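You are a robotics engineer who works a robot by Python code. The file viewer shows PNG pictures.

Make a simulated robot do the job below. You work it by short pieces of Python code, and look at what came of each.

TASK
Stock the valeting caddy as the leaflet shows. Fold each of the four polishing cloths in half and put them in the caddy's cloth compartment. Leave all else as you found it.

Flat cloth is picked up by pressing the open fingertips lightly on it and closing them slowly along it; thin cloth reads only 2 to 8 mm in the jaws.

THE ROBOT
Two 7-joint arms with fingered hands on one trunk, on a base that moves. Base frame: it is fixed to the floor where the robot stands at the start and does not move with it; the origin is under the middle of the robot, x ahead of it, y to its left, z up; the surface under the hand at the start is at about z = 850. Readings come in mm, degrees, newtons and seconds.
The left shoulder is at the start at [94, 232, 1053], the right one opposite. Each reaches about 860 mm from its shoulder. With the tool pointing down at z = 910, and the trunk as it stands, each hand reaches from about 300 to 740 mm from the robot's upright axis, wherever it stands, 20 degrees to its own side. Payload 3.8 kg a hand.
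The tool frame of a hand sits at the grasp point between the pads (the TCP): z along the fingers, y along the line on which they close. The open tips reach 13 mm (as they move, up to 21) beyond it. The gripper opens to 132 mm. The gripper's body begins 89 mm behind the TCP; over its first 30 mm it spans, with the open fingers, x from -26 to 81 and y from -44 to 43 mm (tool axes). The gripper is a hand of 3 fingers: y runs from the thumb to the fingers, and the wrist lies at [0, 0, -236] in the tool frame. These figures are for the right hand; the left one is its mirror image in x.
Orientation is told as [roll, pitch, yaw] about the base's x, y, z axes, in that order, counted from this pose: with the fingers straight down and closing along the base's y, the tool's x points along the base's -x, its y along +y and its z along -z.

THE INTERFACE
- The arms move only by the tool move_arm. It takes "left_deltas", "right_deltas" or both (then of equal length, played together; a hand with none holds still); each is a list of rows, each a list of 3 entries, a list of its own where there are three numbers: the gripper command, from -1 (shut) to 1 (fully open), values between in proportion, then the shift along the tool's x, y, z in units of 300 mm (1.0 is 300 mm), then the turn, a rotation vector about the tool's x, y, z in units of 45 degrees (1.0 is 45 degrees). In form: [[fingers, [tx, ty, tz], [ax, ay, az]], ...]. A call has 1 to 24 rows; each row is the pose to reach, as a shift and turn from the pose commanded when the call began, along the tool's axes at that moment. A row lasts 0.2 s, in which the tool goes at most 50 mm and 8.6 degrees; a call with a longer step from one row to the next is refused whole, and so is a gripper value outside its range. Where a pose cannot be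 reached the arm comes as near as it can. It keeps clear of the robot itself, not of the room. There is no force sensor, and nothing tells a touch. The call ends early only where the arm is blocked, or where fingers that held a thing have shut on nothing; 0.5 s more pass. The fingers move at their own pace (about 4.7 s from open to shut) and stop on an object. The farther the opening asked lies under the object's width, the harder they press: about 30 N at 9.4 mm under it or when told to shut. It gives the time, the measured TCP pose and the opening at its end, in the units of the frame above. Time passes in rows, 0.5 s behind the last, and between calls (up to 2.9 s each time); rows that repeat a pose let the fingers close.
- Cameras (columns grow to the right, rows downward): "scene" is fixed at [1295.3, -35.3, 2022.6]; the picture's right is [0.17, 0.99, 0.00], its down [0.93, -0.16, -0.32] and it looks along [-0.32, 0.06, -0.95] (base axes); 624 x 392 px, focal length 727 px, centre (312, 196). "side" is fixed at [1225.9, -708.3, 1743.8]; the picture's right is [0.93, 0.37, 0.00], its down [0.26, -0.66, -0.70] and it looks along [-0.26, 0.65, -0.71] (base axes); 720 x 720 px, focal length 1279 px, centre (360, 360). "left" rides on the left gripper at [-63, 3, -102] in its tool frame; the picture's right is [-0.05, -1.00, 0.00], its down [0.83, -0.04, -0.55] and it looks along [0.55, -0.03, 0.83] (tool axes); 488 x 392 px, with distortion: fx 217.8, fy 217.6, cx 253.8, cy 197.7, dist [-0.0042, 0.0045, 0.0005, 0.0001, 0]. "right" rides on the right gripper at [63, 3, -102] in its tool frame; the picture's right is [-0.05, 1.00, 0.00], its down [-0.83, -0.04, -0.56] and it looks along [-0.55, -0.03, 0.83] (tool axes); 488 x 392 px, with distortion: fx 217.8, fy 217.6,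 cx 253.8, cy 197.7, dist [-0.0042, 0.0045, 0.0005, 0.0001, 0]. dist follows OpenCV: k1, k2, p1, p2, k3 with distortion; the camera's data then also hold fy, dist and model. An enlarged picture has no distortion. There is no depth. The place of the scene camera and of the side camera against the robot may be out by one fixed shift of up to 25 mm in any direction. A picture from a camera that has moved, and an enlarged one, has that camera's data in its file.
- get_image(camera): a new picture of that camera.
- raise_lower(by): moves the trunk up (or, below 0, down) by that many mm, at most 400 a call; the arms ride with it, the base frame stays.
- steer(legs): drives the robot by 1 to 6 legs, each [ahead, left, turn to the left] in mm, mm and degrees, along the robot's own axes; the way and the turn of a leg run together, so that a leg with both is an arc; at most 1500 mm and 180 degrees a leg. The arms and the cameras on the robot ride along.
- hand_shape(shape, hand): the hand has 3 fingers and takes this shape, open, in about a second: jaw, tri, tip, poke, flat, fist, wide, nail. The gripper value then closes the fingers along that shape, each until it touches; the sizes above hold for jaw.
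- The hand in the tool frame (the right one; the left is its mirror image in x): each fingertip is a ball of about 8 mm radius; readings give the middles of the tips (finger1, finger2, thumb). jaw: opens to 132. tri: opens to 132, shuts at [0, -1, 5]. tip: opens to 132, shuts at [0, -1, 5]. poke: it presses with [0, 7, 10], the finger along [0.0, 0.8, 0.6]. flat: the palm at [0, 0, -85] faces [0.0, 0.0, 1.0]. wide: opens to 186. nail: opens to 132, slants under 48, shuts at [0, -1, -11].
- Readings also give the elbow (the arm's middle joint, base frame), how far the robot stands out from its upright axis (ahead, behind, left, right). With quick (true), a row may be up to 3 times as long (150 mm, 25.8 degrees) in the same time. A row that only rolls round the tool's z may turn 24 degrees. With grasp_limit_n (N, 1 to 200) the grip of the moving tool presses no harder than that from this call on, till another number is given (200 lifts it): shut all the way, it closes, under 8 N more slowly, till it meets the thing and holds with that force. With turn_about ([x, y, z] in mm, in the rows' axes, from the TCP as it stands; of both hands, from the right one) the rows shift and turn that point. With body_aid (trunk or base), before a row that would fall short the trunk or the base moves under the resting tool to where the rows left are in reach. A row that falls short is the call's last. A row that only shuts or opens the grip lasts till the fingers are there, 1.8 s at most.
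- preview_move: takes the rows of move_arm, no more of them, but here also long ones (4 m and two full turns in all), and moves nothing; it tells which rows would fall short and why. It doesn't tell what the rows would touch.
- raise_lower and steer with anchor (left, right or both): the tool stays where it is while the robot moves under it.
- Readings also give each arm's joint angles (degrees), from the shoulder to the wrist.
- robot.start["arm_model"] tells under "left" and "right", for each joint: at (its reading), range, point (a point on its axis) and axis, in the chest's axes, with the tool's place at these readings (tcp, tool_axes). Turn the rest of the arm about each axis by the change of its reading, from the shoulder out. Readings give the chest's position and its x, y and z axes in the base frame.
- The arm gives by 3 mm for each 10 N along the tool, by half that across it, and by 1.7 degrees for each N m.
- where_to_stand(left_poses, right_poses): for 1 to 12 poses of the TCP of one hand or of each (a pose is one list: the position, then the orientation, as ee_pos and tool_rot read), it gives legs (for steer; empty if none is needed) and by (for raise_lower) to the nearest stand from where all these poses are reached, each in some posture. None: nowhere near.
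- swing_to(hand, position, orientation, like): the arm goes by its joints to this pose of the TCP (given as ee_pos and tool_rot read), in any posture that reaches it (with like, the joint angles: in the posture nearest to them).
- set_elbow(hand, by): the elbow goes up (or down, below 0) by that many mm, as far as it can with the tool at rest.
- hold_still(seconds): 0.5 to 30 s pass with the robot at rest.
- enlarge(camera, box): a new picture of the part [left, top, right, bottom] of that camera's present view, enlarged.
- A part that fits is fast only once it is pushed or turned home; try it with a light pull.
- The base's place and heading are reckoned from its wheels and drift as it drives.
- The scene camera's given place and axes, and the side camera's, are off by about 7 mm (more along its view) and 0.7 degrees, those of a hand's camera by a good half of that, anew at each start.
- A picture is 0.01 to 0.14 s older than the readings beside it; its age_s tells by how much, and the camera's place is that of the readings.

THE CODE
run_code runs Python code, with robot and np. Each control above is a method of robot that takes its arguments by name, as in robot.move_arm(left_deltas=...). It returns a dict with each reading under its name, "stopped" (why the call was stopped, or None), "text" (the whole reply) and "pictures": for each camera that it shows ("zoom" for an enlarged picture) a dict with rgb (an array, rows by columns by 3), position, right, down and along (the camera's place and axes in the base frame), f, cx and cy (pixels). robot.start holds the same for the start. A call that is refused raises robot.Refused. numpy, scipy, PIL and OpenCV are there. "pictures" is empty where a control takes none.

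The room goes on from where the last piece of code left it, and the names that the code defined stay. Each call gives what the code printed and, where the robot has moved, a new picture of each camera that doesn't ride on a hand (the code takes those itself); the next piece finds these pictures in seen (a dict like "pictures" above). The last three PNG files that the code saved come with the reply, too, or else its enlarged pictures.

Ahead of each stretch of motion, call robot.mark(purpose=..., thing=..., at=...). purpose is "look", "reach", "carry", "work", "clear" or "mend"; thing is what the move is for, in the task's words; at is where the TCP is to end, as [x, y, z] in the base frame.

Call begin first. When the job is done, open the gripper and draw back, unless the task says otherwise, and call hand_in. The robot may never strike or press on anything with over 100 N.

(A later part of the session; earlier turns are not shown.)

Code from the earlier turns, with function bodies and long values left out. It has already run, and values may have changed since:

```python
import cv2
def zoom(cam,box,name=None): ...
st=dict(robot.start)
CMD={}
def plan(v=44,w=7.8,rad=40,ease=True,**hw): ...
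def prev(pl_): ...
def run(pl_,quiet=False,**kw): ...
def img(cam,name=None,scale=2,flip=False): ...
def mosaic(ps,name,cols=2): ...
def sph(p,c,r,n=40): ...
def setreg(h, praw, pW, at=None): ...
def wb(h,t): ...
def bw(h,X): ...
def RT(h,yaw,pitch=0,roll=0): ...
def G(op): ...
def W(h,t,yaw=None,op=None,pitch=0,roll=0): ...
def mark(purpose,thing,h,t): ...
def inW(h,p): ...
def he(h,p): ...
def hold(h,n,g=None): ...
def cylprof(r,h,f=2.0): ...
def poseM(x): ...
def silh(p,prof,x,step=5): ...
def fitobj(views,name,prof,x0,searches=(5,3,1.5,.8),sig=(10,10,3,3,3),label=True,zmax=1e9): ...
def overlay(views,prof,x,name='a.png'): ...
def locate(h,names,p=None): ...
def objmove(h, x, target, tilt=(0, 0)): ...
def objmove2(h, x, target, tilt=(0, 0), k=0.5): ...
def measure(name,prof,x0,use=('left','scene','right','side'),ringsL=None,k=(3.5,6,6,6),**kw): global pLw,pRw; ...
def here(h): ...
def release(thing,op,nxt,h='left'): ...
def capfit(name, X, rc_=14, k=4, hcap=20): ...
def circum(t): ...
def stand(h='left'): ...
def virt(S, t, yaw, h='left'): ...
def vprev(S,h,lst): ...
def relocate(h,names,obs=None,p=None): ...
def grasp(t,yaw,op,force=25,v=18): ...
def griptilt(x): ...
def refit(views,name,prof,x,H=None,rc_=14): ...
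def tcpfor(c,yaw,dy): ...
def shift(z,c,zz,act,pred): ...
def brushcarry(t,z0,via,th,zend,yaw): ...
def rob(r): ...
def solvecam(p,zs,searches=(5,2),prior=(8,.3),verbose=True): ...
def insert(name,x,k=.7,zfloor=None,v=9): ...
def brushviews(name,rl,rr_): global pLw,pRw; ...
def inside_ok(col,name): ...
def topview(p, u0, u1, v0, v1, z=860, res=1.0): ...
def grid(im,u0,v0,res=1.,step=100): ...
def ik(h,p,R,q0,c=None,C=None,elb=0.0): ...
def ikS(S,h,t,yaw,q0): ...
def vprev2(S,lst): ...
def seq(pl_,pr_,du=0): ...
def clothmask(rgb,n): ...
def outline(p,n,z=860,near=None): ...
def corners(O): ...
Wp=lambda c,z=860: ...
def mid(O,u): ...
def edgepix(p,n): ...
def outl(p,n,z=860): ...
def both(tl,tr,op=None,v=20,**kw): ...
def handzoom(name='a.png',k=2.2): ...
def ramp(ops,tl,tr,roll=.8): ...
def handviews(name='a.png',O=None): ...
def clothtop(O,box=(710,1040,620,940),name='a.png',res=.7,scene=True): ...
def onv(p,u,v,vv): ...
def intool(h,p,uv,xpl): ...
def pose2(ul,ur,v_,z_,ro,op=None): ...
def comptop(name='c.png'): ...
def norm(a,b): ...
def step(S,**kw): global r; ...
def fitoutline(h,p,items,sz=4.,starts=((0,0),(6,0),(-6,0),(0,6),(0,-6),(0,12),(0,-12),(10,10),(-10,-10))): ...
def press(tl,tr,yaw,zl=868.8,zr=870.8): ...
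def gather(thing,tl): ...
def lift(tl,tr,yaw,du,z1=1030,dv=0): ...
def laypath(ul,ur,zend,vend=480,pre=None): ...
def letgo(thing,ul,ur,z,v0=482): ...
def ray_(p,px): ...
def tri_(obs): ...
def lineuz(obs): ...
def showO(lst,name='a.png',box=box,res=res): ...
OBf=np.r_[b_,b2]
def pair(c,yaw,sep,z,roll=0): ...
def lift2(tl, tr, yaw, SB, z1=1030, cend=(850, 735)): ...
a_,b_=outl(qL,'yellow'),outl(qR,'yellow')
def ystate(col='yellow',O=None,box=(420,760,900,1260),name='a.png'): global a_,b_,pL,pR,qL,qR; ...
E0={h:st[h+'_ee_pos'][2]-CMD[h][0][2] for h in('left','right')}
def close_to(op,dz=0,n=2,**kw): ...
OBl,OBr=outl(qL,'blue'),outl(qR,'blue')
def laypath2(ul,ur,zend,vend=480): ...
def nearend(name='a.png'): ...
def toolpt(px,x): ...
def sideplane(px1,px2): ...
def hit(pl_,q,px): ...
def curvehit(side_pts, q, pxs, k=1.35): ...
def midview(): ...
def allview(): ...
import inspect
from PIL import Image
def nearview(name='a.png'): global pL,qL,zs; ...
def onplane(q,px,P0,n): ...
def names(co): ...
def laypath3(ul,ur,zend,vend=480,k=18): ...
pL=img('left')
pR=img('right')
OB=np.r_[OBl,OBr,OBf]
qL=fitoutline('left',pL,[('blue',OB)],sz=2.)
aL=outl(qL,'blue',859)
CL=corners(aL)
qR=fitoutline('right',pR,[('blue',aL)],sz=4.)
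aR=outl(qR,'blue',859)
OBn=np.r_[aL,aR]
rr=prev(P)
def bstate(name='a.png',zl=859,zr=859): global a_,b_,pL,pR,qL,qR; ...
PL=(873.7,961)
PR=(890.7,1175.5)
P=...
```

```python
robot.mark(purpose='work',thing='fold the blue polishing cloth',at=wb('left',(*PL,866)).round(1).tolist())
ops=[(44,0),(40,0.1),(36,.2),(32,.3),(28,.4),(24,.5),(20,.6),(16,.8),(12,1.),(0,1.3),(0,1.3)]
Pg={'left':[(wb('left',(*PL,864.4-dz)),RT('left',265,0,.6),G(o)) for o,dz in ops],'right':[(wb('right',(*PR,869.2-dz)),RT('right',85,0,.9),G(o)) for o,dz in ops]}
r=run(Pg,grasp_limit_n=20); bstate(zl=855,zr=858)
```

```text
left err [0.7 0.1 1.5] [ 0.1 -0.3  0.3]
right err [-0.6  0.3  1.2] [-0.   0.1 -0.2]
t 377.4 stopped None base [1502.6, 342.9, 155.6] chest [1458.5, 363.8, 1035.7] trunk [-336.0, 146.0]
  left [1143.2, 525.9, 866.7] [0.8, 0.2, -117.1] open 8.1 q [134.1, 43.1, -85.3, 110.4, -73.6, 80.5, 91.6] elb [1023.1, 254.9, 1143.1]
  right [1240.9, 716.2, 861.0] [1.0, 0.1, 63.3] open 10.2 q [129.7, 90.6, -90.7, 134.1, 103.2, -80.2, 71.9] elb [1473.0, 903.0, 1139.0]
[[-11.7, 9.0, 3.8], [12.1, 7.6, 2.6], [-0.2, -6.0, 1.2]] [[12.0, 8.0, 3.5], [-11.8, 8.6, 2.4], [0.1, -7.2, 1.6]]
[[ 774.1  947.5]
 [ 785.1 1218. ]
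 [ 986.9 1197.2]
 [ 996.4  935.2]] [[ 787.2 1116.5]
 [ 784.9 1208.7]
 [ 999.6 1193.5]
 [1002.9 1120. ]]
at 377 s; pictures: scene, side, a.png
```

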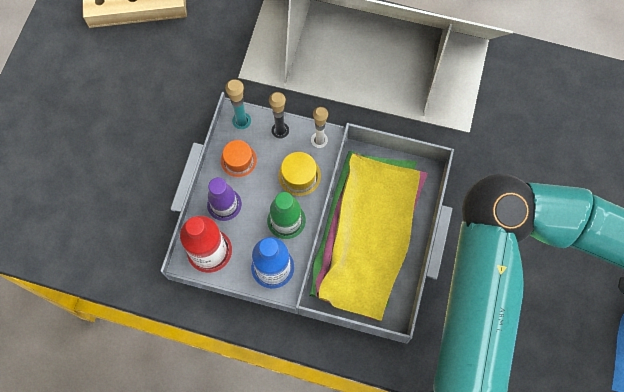

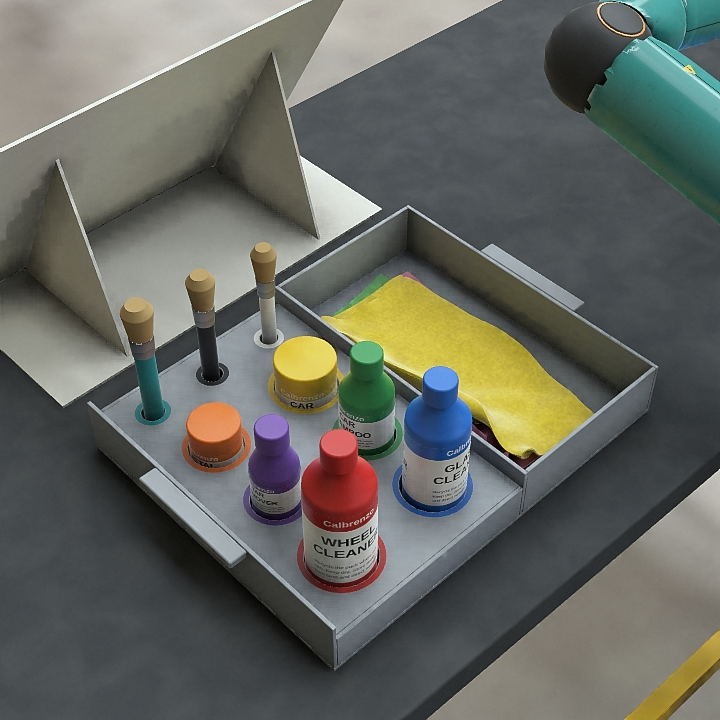

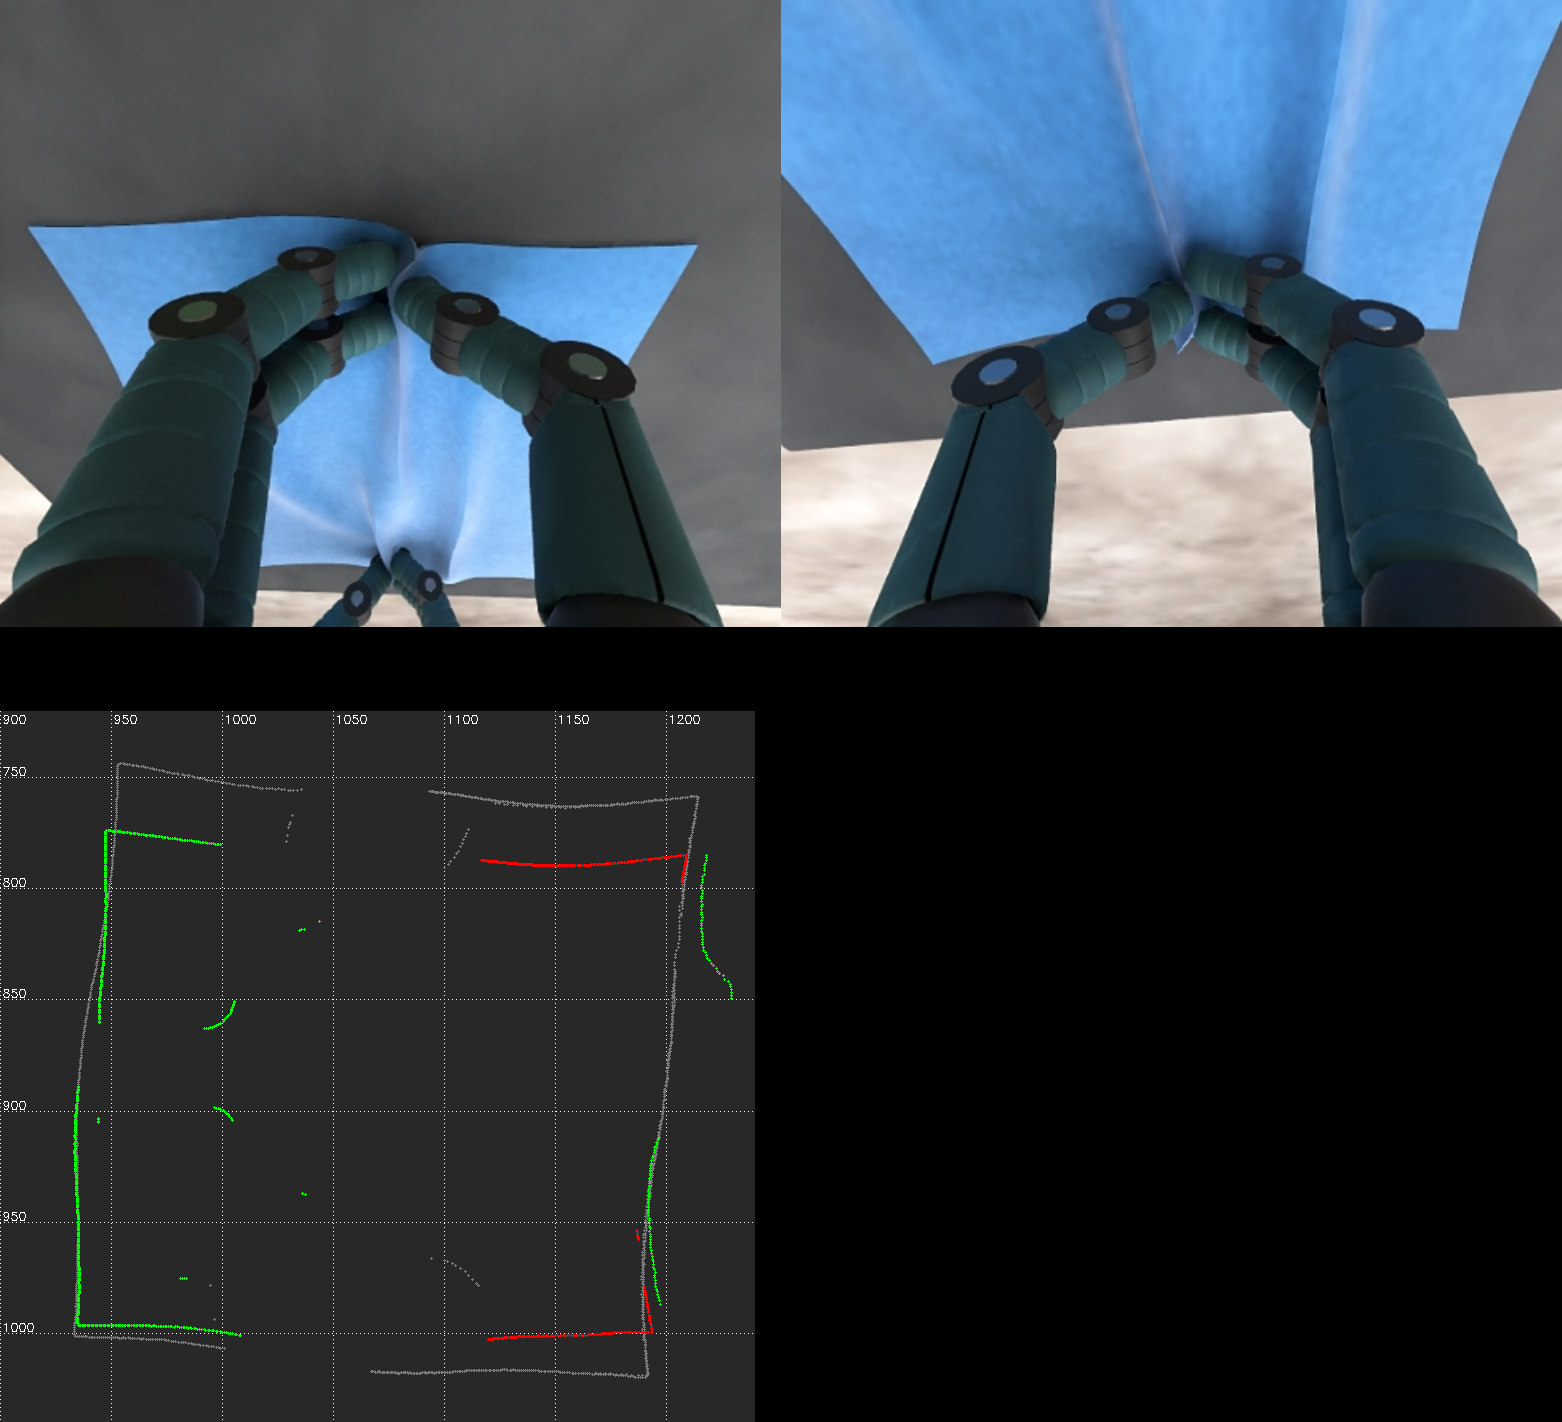

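```python
z1=zoom('left',[190,110,320,215]); z2=zoom('right',[180,130,360,275]); z3=zoom('left',[170,290,340,392])
mosaic([cv2.resize(z['rgb'],None,fx=1.8,fy=1.8) for z in (z1,z2,z3)]+[grid(topview(qL,750,1020,920,1040,z=855,res=.4),750,920,.4,20)],'a.png',2)
```

```text
at 377 s; pictures: a.png
```

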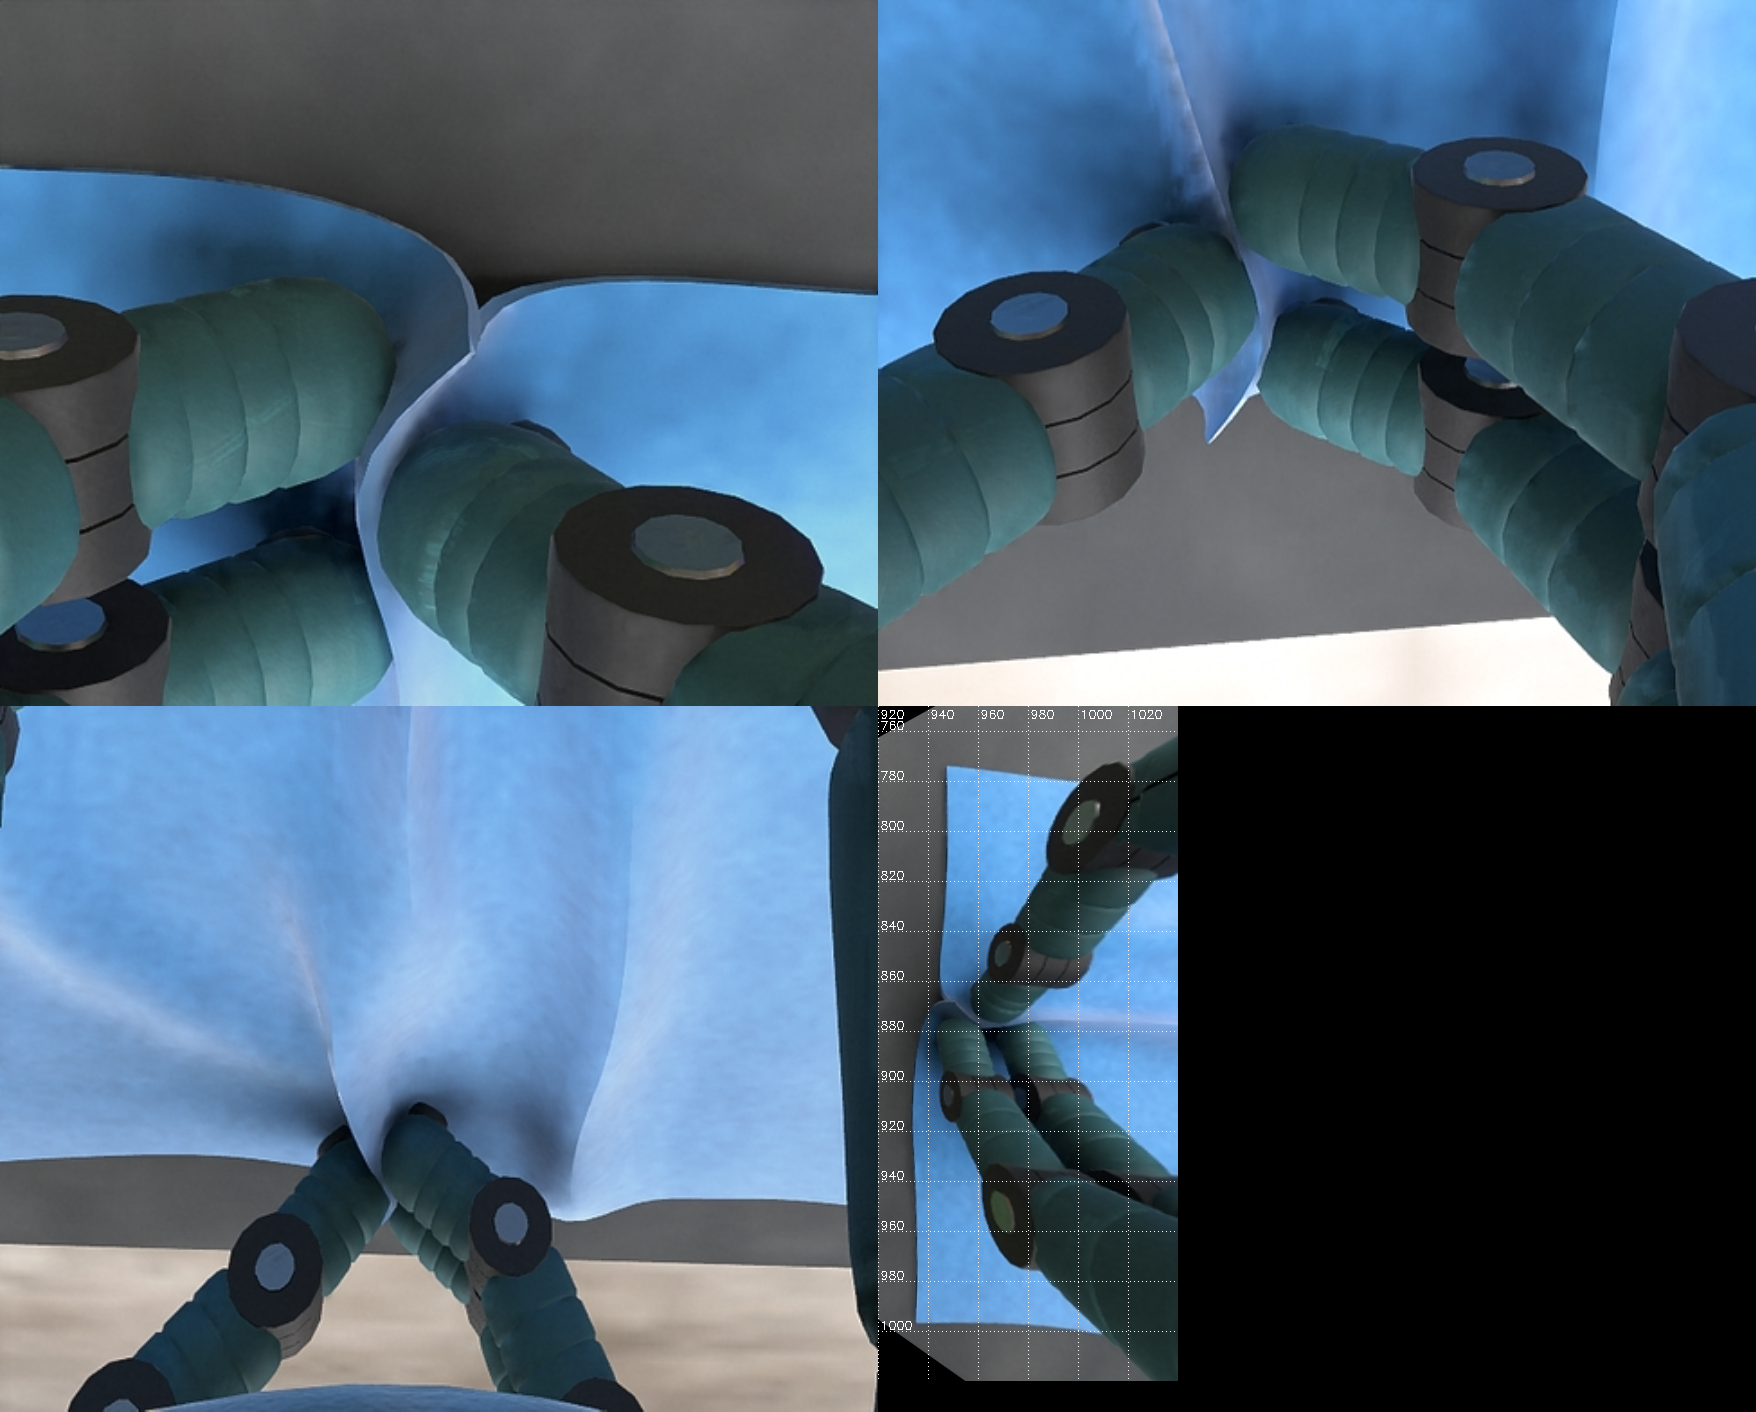

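```python
robot.mark(purpose='mend',thing='blue polishing cloth',at=wb('left',(893,959,884)).round(1).tolist())
P=plan(left=[W('left',(873.7,961,889),265,None,0,.6)],right=[W('right',(*PR,882),85,None,0,.5)],v=8,ease=False)
P['left']+=[W('left',(878,960.5,888),265,24,0,1.5),W('left',(884,960,886),265,40,0,2.5),W('left',(890,959.5,884),265,56,0,4),W('left',(893,959,882),265,60,0,4)]
P['right']+=[P['right'][-1]]*4
r=run(P)
def lview(name='a.png'):
    global pL,qL,pR
    pL=img('left'); qL=inW('left',he('left',pL)); pR=img('right'); z_=zoom('left',[120,90,400,260])
    mosaic([cv2.resize(pL['rgb'],None,fx=1.6,fy=1.6),cv2.resize(z_['rgb'],None,fx=1.6,fy=1.6),np.ascontiguousarray(np.rot90(grid(topview(qL,730,1020,915,1120,z=855,res=.37),730,915,.37,20),-1)),cv2.resize(pR['rgb'],None,fx=1.3,fy=1.3)],name,2)
    print(corners(outl(qL,'blue',855))[[0,3]],st['left_fingertips'],here('left'))
lview()
```

```text
left err [ 0.6 -0.4 -0.1] [ 0.2  0.1 -0. ]
right err [0.3 0.2 0.2] [-0.  -0.1 -0.2]
t 379.5 stopped None base [1502.6, 342.9, 155.6] chest [1458.1, 364.2, 1034.5] trunk [-336.0, 146.0]
  left [1160.2, 516.2, 884.0] [3.8, 0.1, -117.4] open 57.4 q [136.1, 43.9, -84.3, 111.3, -68.4, 81.6, 91.5] elb [1025.0, 252.0, 1154.0]
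  right [1241.8, 716.1, 874.1] [0.4, 0.0, 63.3] open 6.8 q [131.1, 90.8, -89.4, 133.3, 105.8, -82.3, 71.3] elb [1474.1, 902.9, 1141.1]
[[786.1 945.8]
 [985.8 934.2]] [[-12.5, 36.5, 5.2], [11.7, 36.9, 5.0], [0.2, -38.2, 4.5]] [893. 959. 882.]
at 380 s; pictures: scene, side, a.png
```

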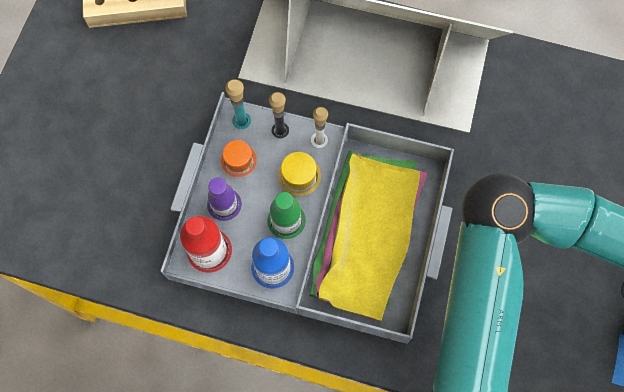

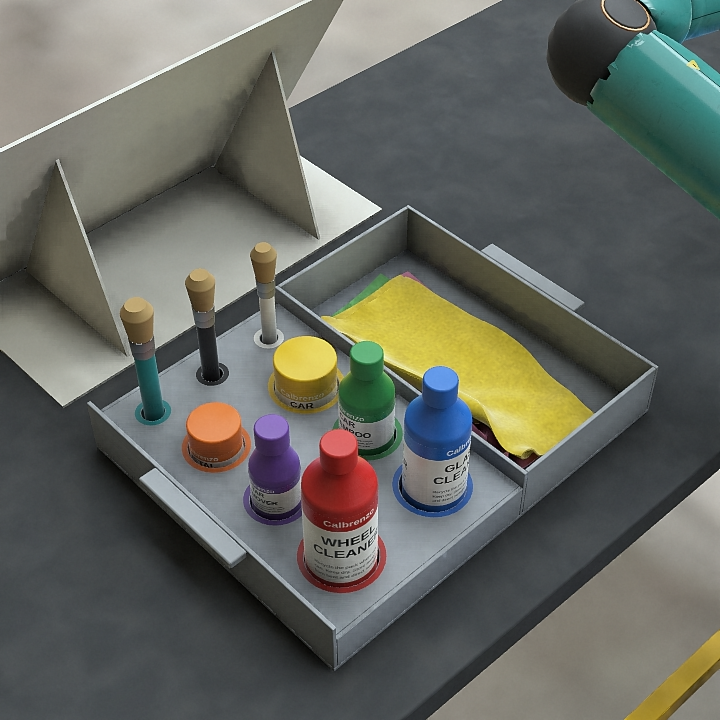

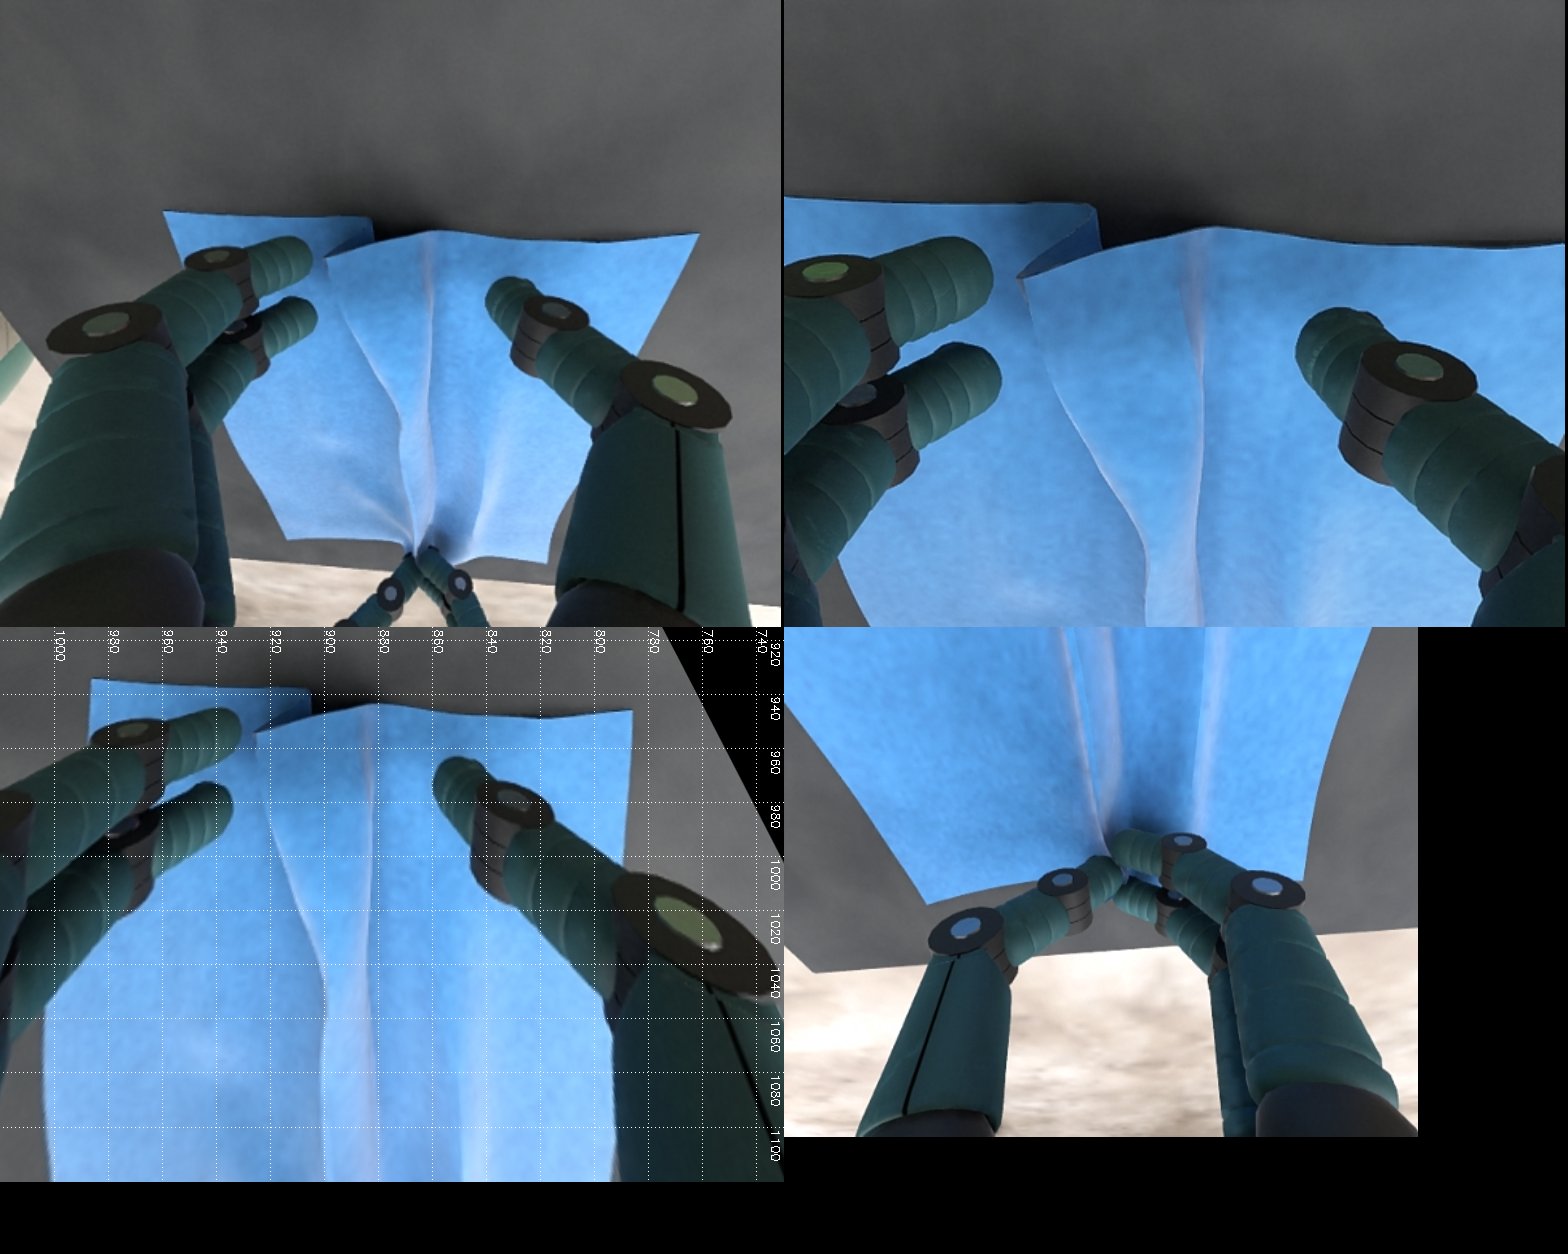

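```python
PL=(886.5,966)
robot.mark(purpose='reach',thing='blue polishing cloth',at=wb('left',(*PL,866)).round(1).tolist())
rws=[W('left',(893.5,964,876),265,58,0,2),W('left',(892,965,871.5),265,52,0,.6),W('left',(888,966,870.5),265,43,0,.6),W('left',(*PL,869),265,39,0,.6),W('left',(*PL,864.6),265,39,0,.6)]
r=run({'left':rws}); print('give',round(st['left_ee_pos'][2]-CMD['left'][0][2]-E0['left'],1)); lview()
```

```text
left err [ 0.6 -0.2  1.1] [-0.2  0.  -0. ]
t 381.4 stopped None base [1502.6, 342.9, 155.6] chest [1458.5, 364.0, 1034.6] trunk [-336.0, 146.0]
  left [1156.8, 525.3, 867.8] [0.7, -0.2, -117.4] open 40.0 q [135.8, 42.1, -85.9, 111.8, -72.8, 79.8, 93.7] elb [1027.1, 261.0, 1149.0]
  right [1242.0, 716.0, 874.2] [0.4, 0.0, 63.2] open 6.8 q [131.1, 90.8, -89.4, 133.3, 105.8, -82.3, 71.3] elb [1474.1, 902.9, 1141.1]
give 1.2
[[788.6 945.6]
 [985.4 934.1]] [[-11.8, 28.2, 5.1], [11.8, 27.2, 4.9], [-0.3, -27.4, 3.2]] [886.5 966.  864.6]
at 382 s; pictures: scene, side, a.png
```

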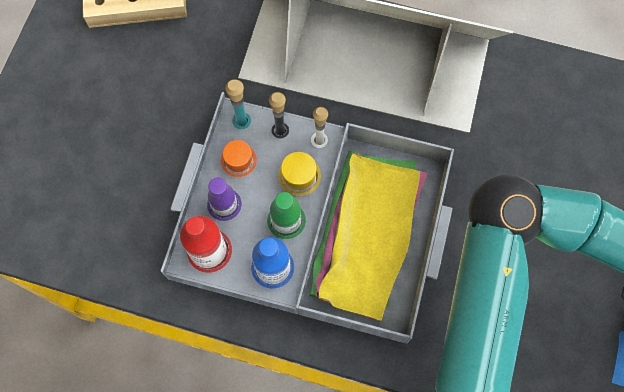

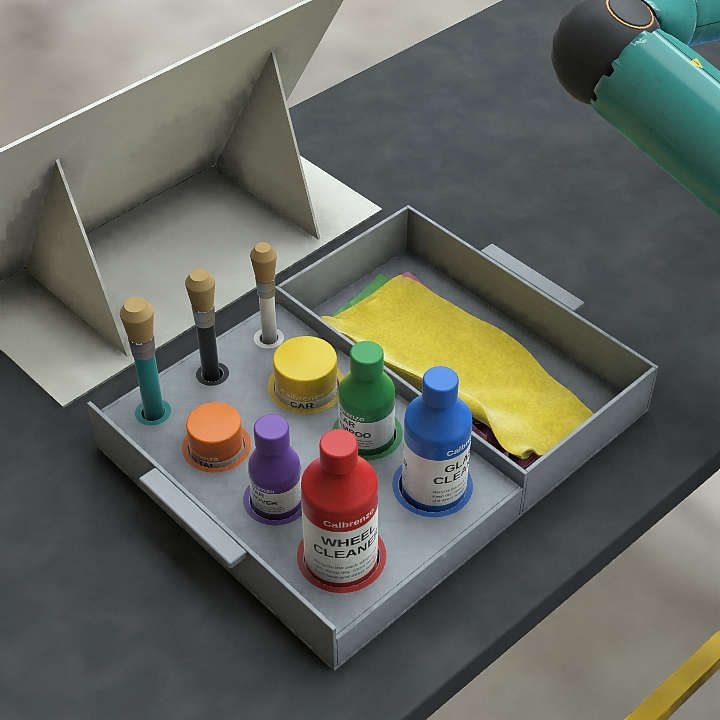

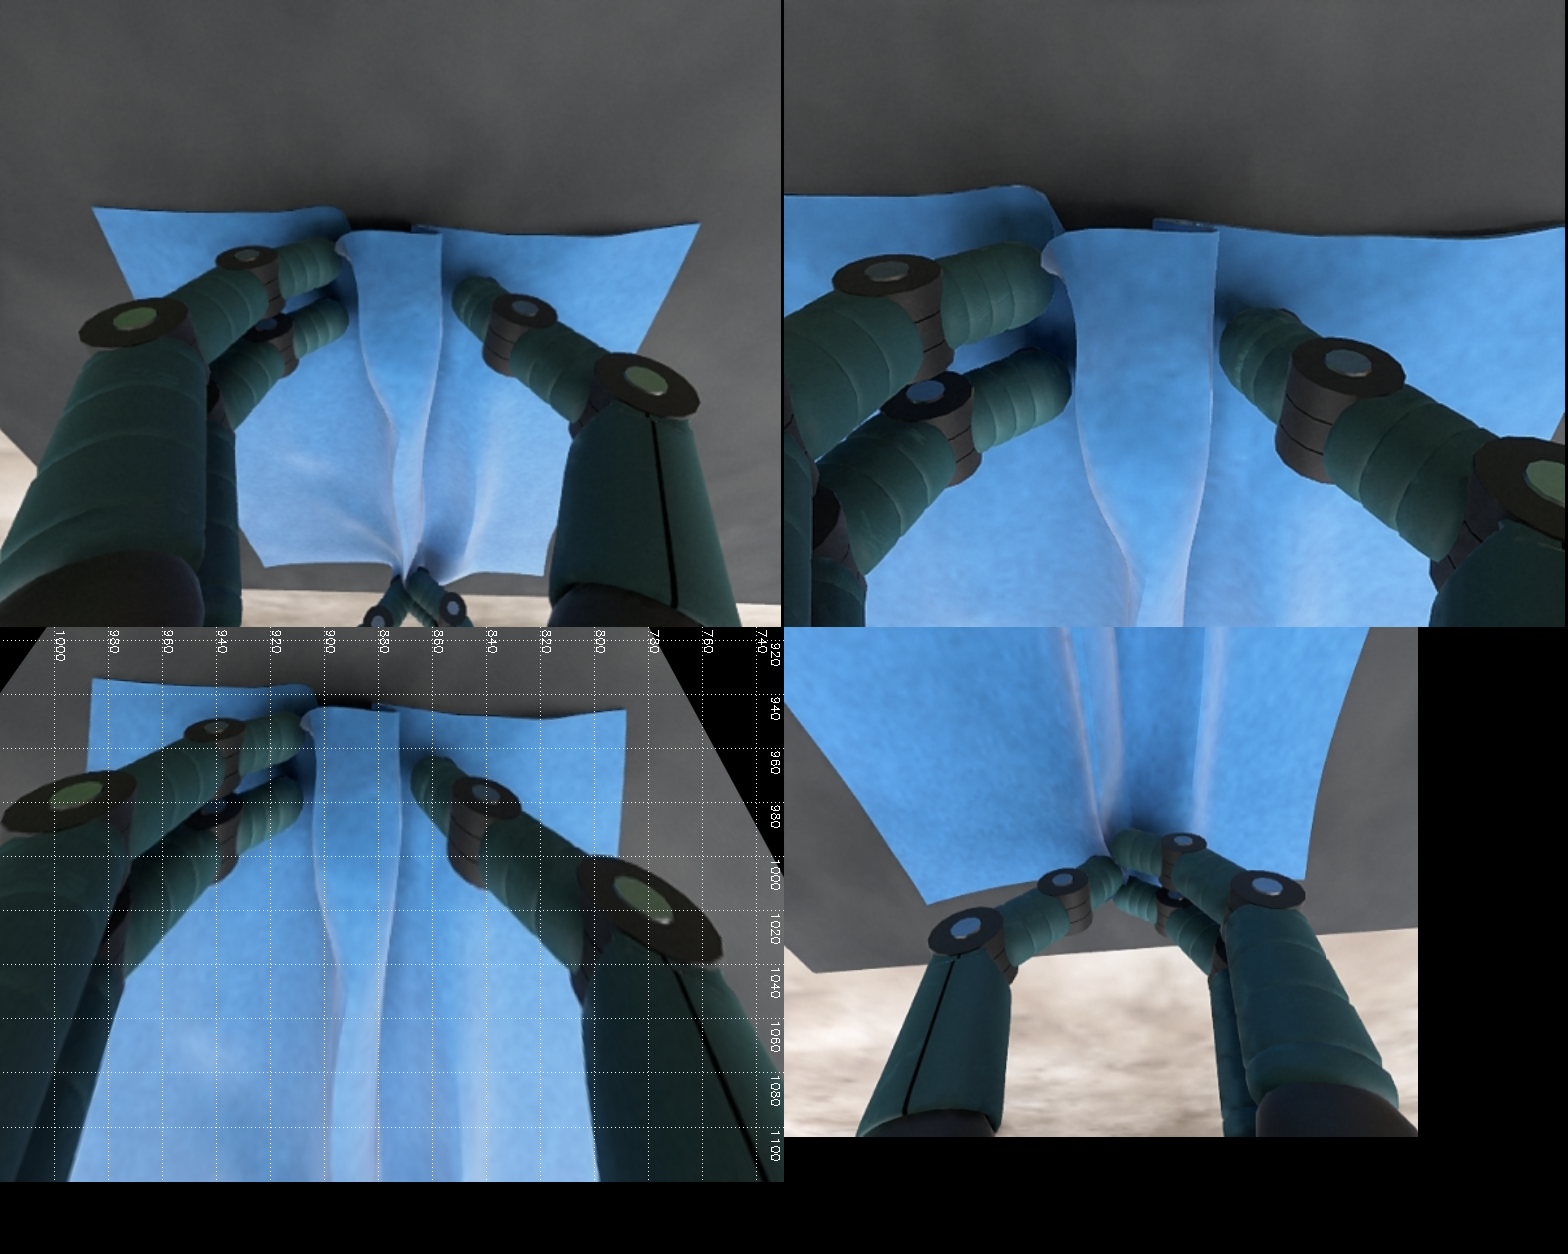

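```python
robot.mark(purpose='work',thing='fold the blue polishing cloth',at=wb('left',(*PL,866)).round(1).tolist())
ops=[(36,.5),(32,.6),(28,.7),(24,.8),(20,.9),(16,1.1),(12,1.3),(0,1.6),(0,1.6)]
r=run({'left':[(wb('left',(*PL,864.6-dz)),RT('left',265,0,.6),G(o)) for o,dz in ops]},grasp_limit_n=20); lview()
```

```text
left err [ 0.5 -0.1  1.7] [-0.2  0.   0.1]
t 384.3 stopped None base [1502.6, 342.9, 155.6] chest [1458.5, 364.0, 1034.6] trunk [-336.0, 146.0]
  left [1156.7, 525.4, 866.8] [0.7, -0.2, -117.3] open 9.3 q [135.7, 42.1, -86.0, 111.9, -73.0, 79.8, 93.8] elb [1026.0, 260.8, 1148.8]
  right [1242.1, 716.0, 874.2] [0.4, 0.0, 63.2] open 6.8 q [131.1, 90.8, -89.4, 133.3, 105.8, -82.3, 71.3] elb [1474.1, 902.9, 1141.1]
[[794.1 944.5]
 [972.3 931.2]] [[-12.7, 10.0, 3.2], [11.7, 8.0, 2.9], [0.4, -7.3, 1.3]] [886.5 966.  863. ]
at 384 s; pictures: scene, side, a.png
```

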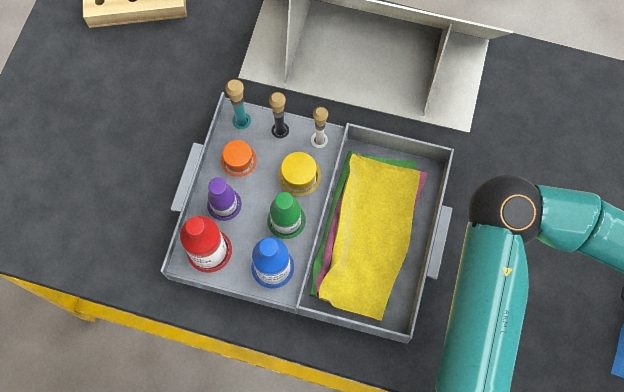

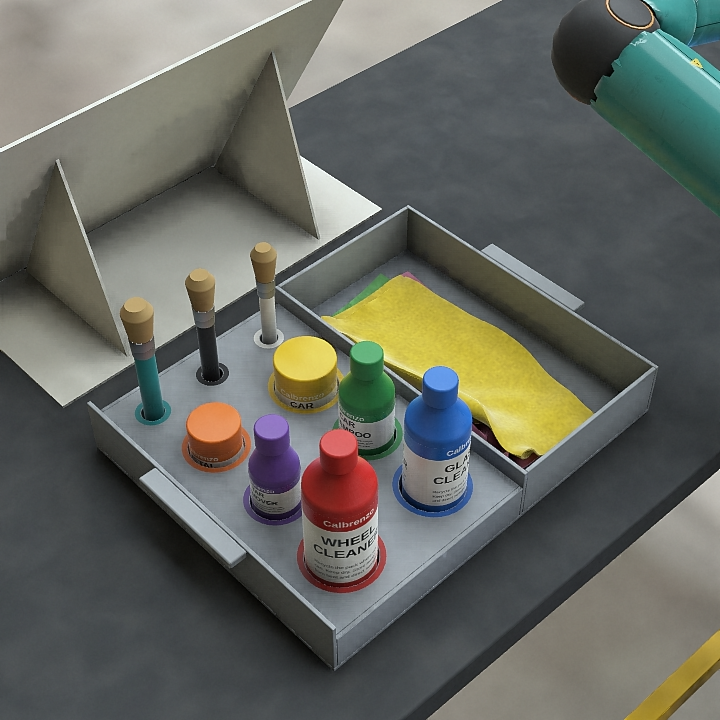

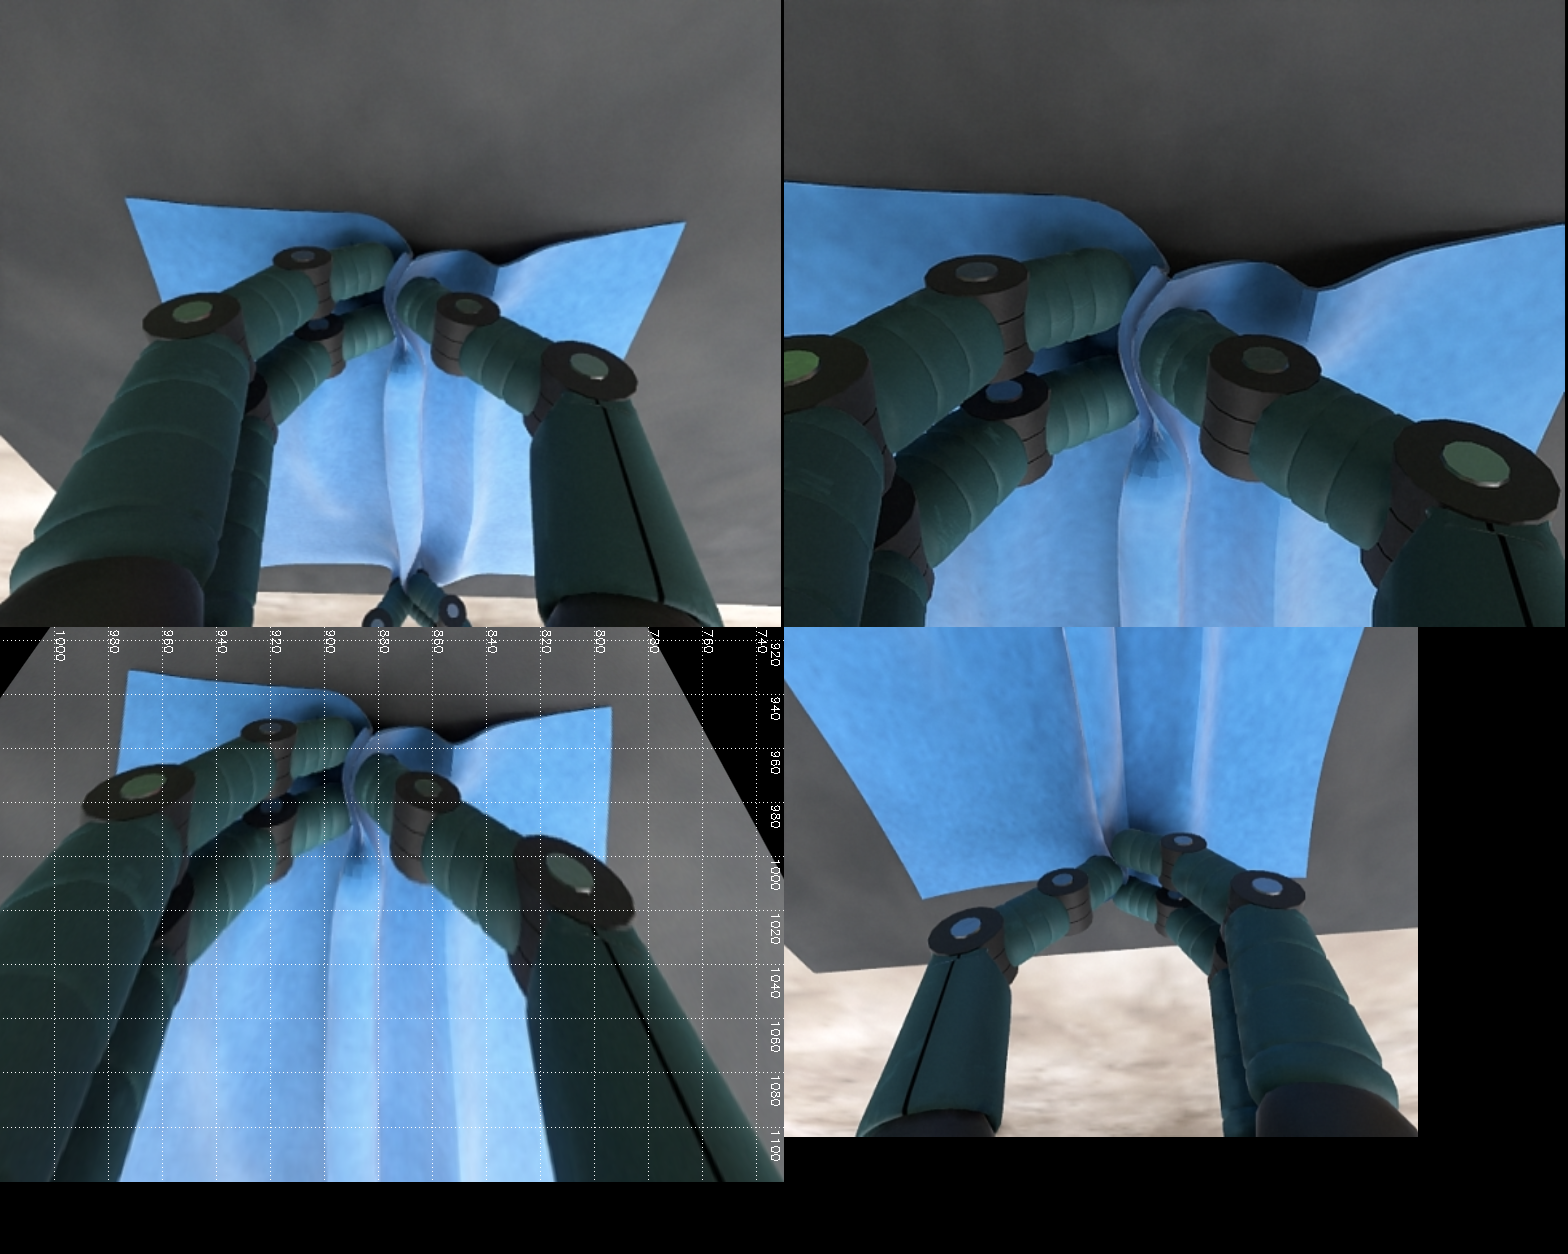

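```python
def lift3(tl,tr,SB,z1=1030,cend=(850,735),k=14,yaw0=85):
    sep=np.hypot(tl[0]-tr[0],tl[1]-tr[1]); c0=(np.array(tl)+tr)/2; f0=np.degrees(np.arctan2(tr[1]-tl[1],tr[0]-tl[0]))
    a=norm(stand(),172); d=np.radians(a[2]-SB[2]); Rm=np.array([[np.cos(d),-np.sin(d)],[np.sin(d),np.cos(d)]])
    c1=Rm@(np.array(cend)-SB[:2])+a[:2]; y1=180+a[2]-SB[2]; print('carry pose',c1.round(),round(y1),sep)
    P1=plan(left=[W('left',(*tl,887),yaw0+180)],right=[W('right',(*tr,902),yaw0)],v=8,ease=False)
    out={h:list(P1[h]) for h in P1}; n=int(np.ceil(max(10,(np.linalg.norm(c1-c0)+150)/24)))
    for i in range(1,n+1):
        s=i/n; m=min(1,s/.62); fz=.5*np.sin(np.pi/2*m)+.5*(3*m*m-2*m**3); t=max(0,(s-.25)/.75); fx=3*t*t-2*t**3
        c=c0+(c1-c0)*fx; f=np.radians(f0+(y1-f0)*fx); y=yaw0+(y1-yaw0)*fx; dd=np.array([np.cos(f),np.sin(f)])*sep/2; z=902+(z1-902)*fz
        for h,pp in(('left',W('left',(*(c-dd),z-k),y+180)),('right',W('right',(*(c+dd),z),y))): out[h].append((pp[0],pp[1],CMD[h][2]))
    return out
SB=(*stand()[:2],226.7)
P=lift3(PL,PR,np.array(SB)); rr=prev(P)
if 'every row' in rr['text']:
    robot.mark(purpose='carry',thing='blue polishing cloth',at=P['left'][-1][0].round(1).tolist())
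    r=run(P); handviews('a.png'); print(st['left_fingertips'],st['right_fingertips'])
```

```text
carry pose [ 849. 1121.] 131 209.5420960093699
13 rows; every row is in reach
left fingertips at the last pose, as now bent (base frame): [[1228.0, 576.0, 1015.0], [1219.0, 598.0, 1015.0], [1208.0, 582.0, 1017.0]]
right fingertips at the last pose, as now bent (base frame): [[1145.0, 766.0, 1019.0], [1138.0, 789.0, 1019.0], [1153.0, 781.0, 1021.0]]
Traceback (most recent call last):
  File "code215", line 16, in <module>
    r=run(P); handviews('a.png'); print(st['left_fingertips'],st['right_fingertips'])
  File "code6", line 71, in run
    r=robot.move_arm(**{h+'_deltas':rows_from(h,ps[a:b]) for h,ps in pl_.items()},**kw); upd(r)
Refused: row 9 steps farther than a row can; nothing moved
at 384 s; pictures: scene, side
```

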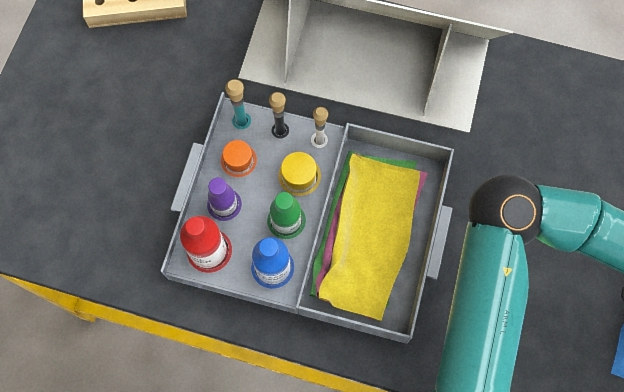

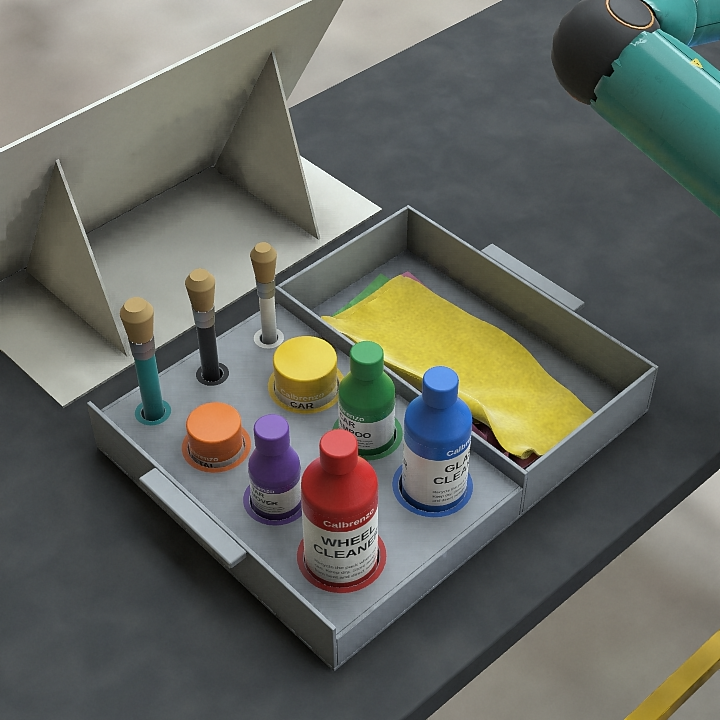

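```python
exec(inspect.getsource(lift3).replace('max(10,','max(14,'))
P=lift3(PL,PR,np.array(SB)); rr=prev(P)
if 'every row' in rr['text']:
    robot.mark(purpose='carry',thing='blue polishing cloth',at=P['left'][-1][0].round(1).tolist())
    r=run(P); handviews('a.png'); print(st['left_fingertips'],st['right_fingertips'])
```

```text
carry pose [ 849. 1121.] 131 209.5420960093699
17 rows; every row is in reach
left fingertips at the last pose, as now bent (base frame): [[1228.0, 576.0, 1015.0], [1219.0, 598.0, 1015.0], [1208.0, 582.0, 1017.0]]
right fingertips at the last pose, as now bent (base frame): [[1145.0, 766.0, 1019.0], [1138.0, 789.0, 1019.0], [1153.0, 781.0, 1021.0]]
left err [0.6 0.1 0. ] [-0.2 -0.2 -0.2]
right err [ 0.4  0.3 -0.2] [0.  0.  0.1]
t 388.2 stopped None base [1502.6, 342.9, 155.6] chest [1458.4, 364.1, 1036.2] trunk [-336.0, 146.0]
  left [1215.6, 584.4, 1018.1] [0.1, -0.2, -71.3] open 6.5 q [154.4, 32.1, -81.1, 92.3, -54.6, 89.6, 136.4] elb [1098.0, 310.1, 1239.9]
  right [1148.3, 779.7, 1021.7] [0.0, 0.0, 109.8] open 6.5 q [138.4, 79.3, -80.2, 96.1, 113.6, -104.3, 5.8] elb [1417.2, 878.0, 1172.8]
[[-12.3, 8.7, 4.2], [12.5, 7.8, 3.7], [-0.1, -6.0, 0.7]] [[12.0, 8.0, 3.5], [-12.0, 5.3, 2.3], [-0.5, -4.7, 1.1]]
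at 389 s; pictures: scene, side, a.png
```

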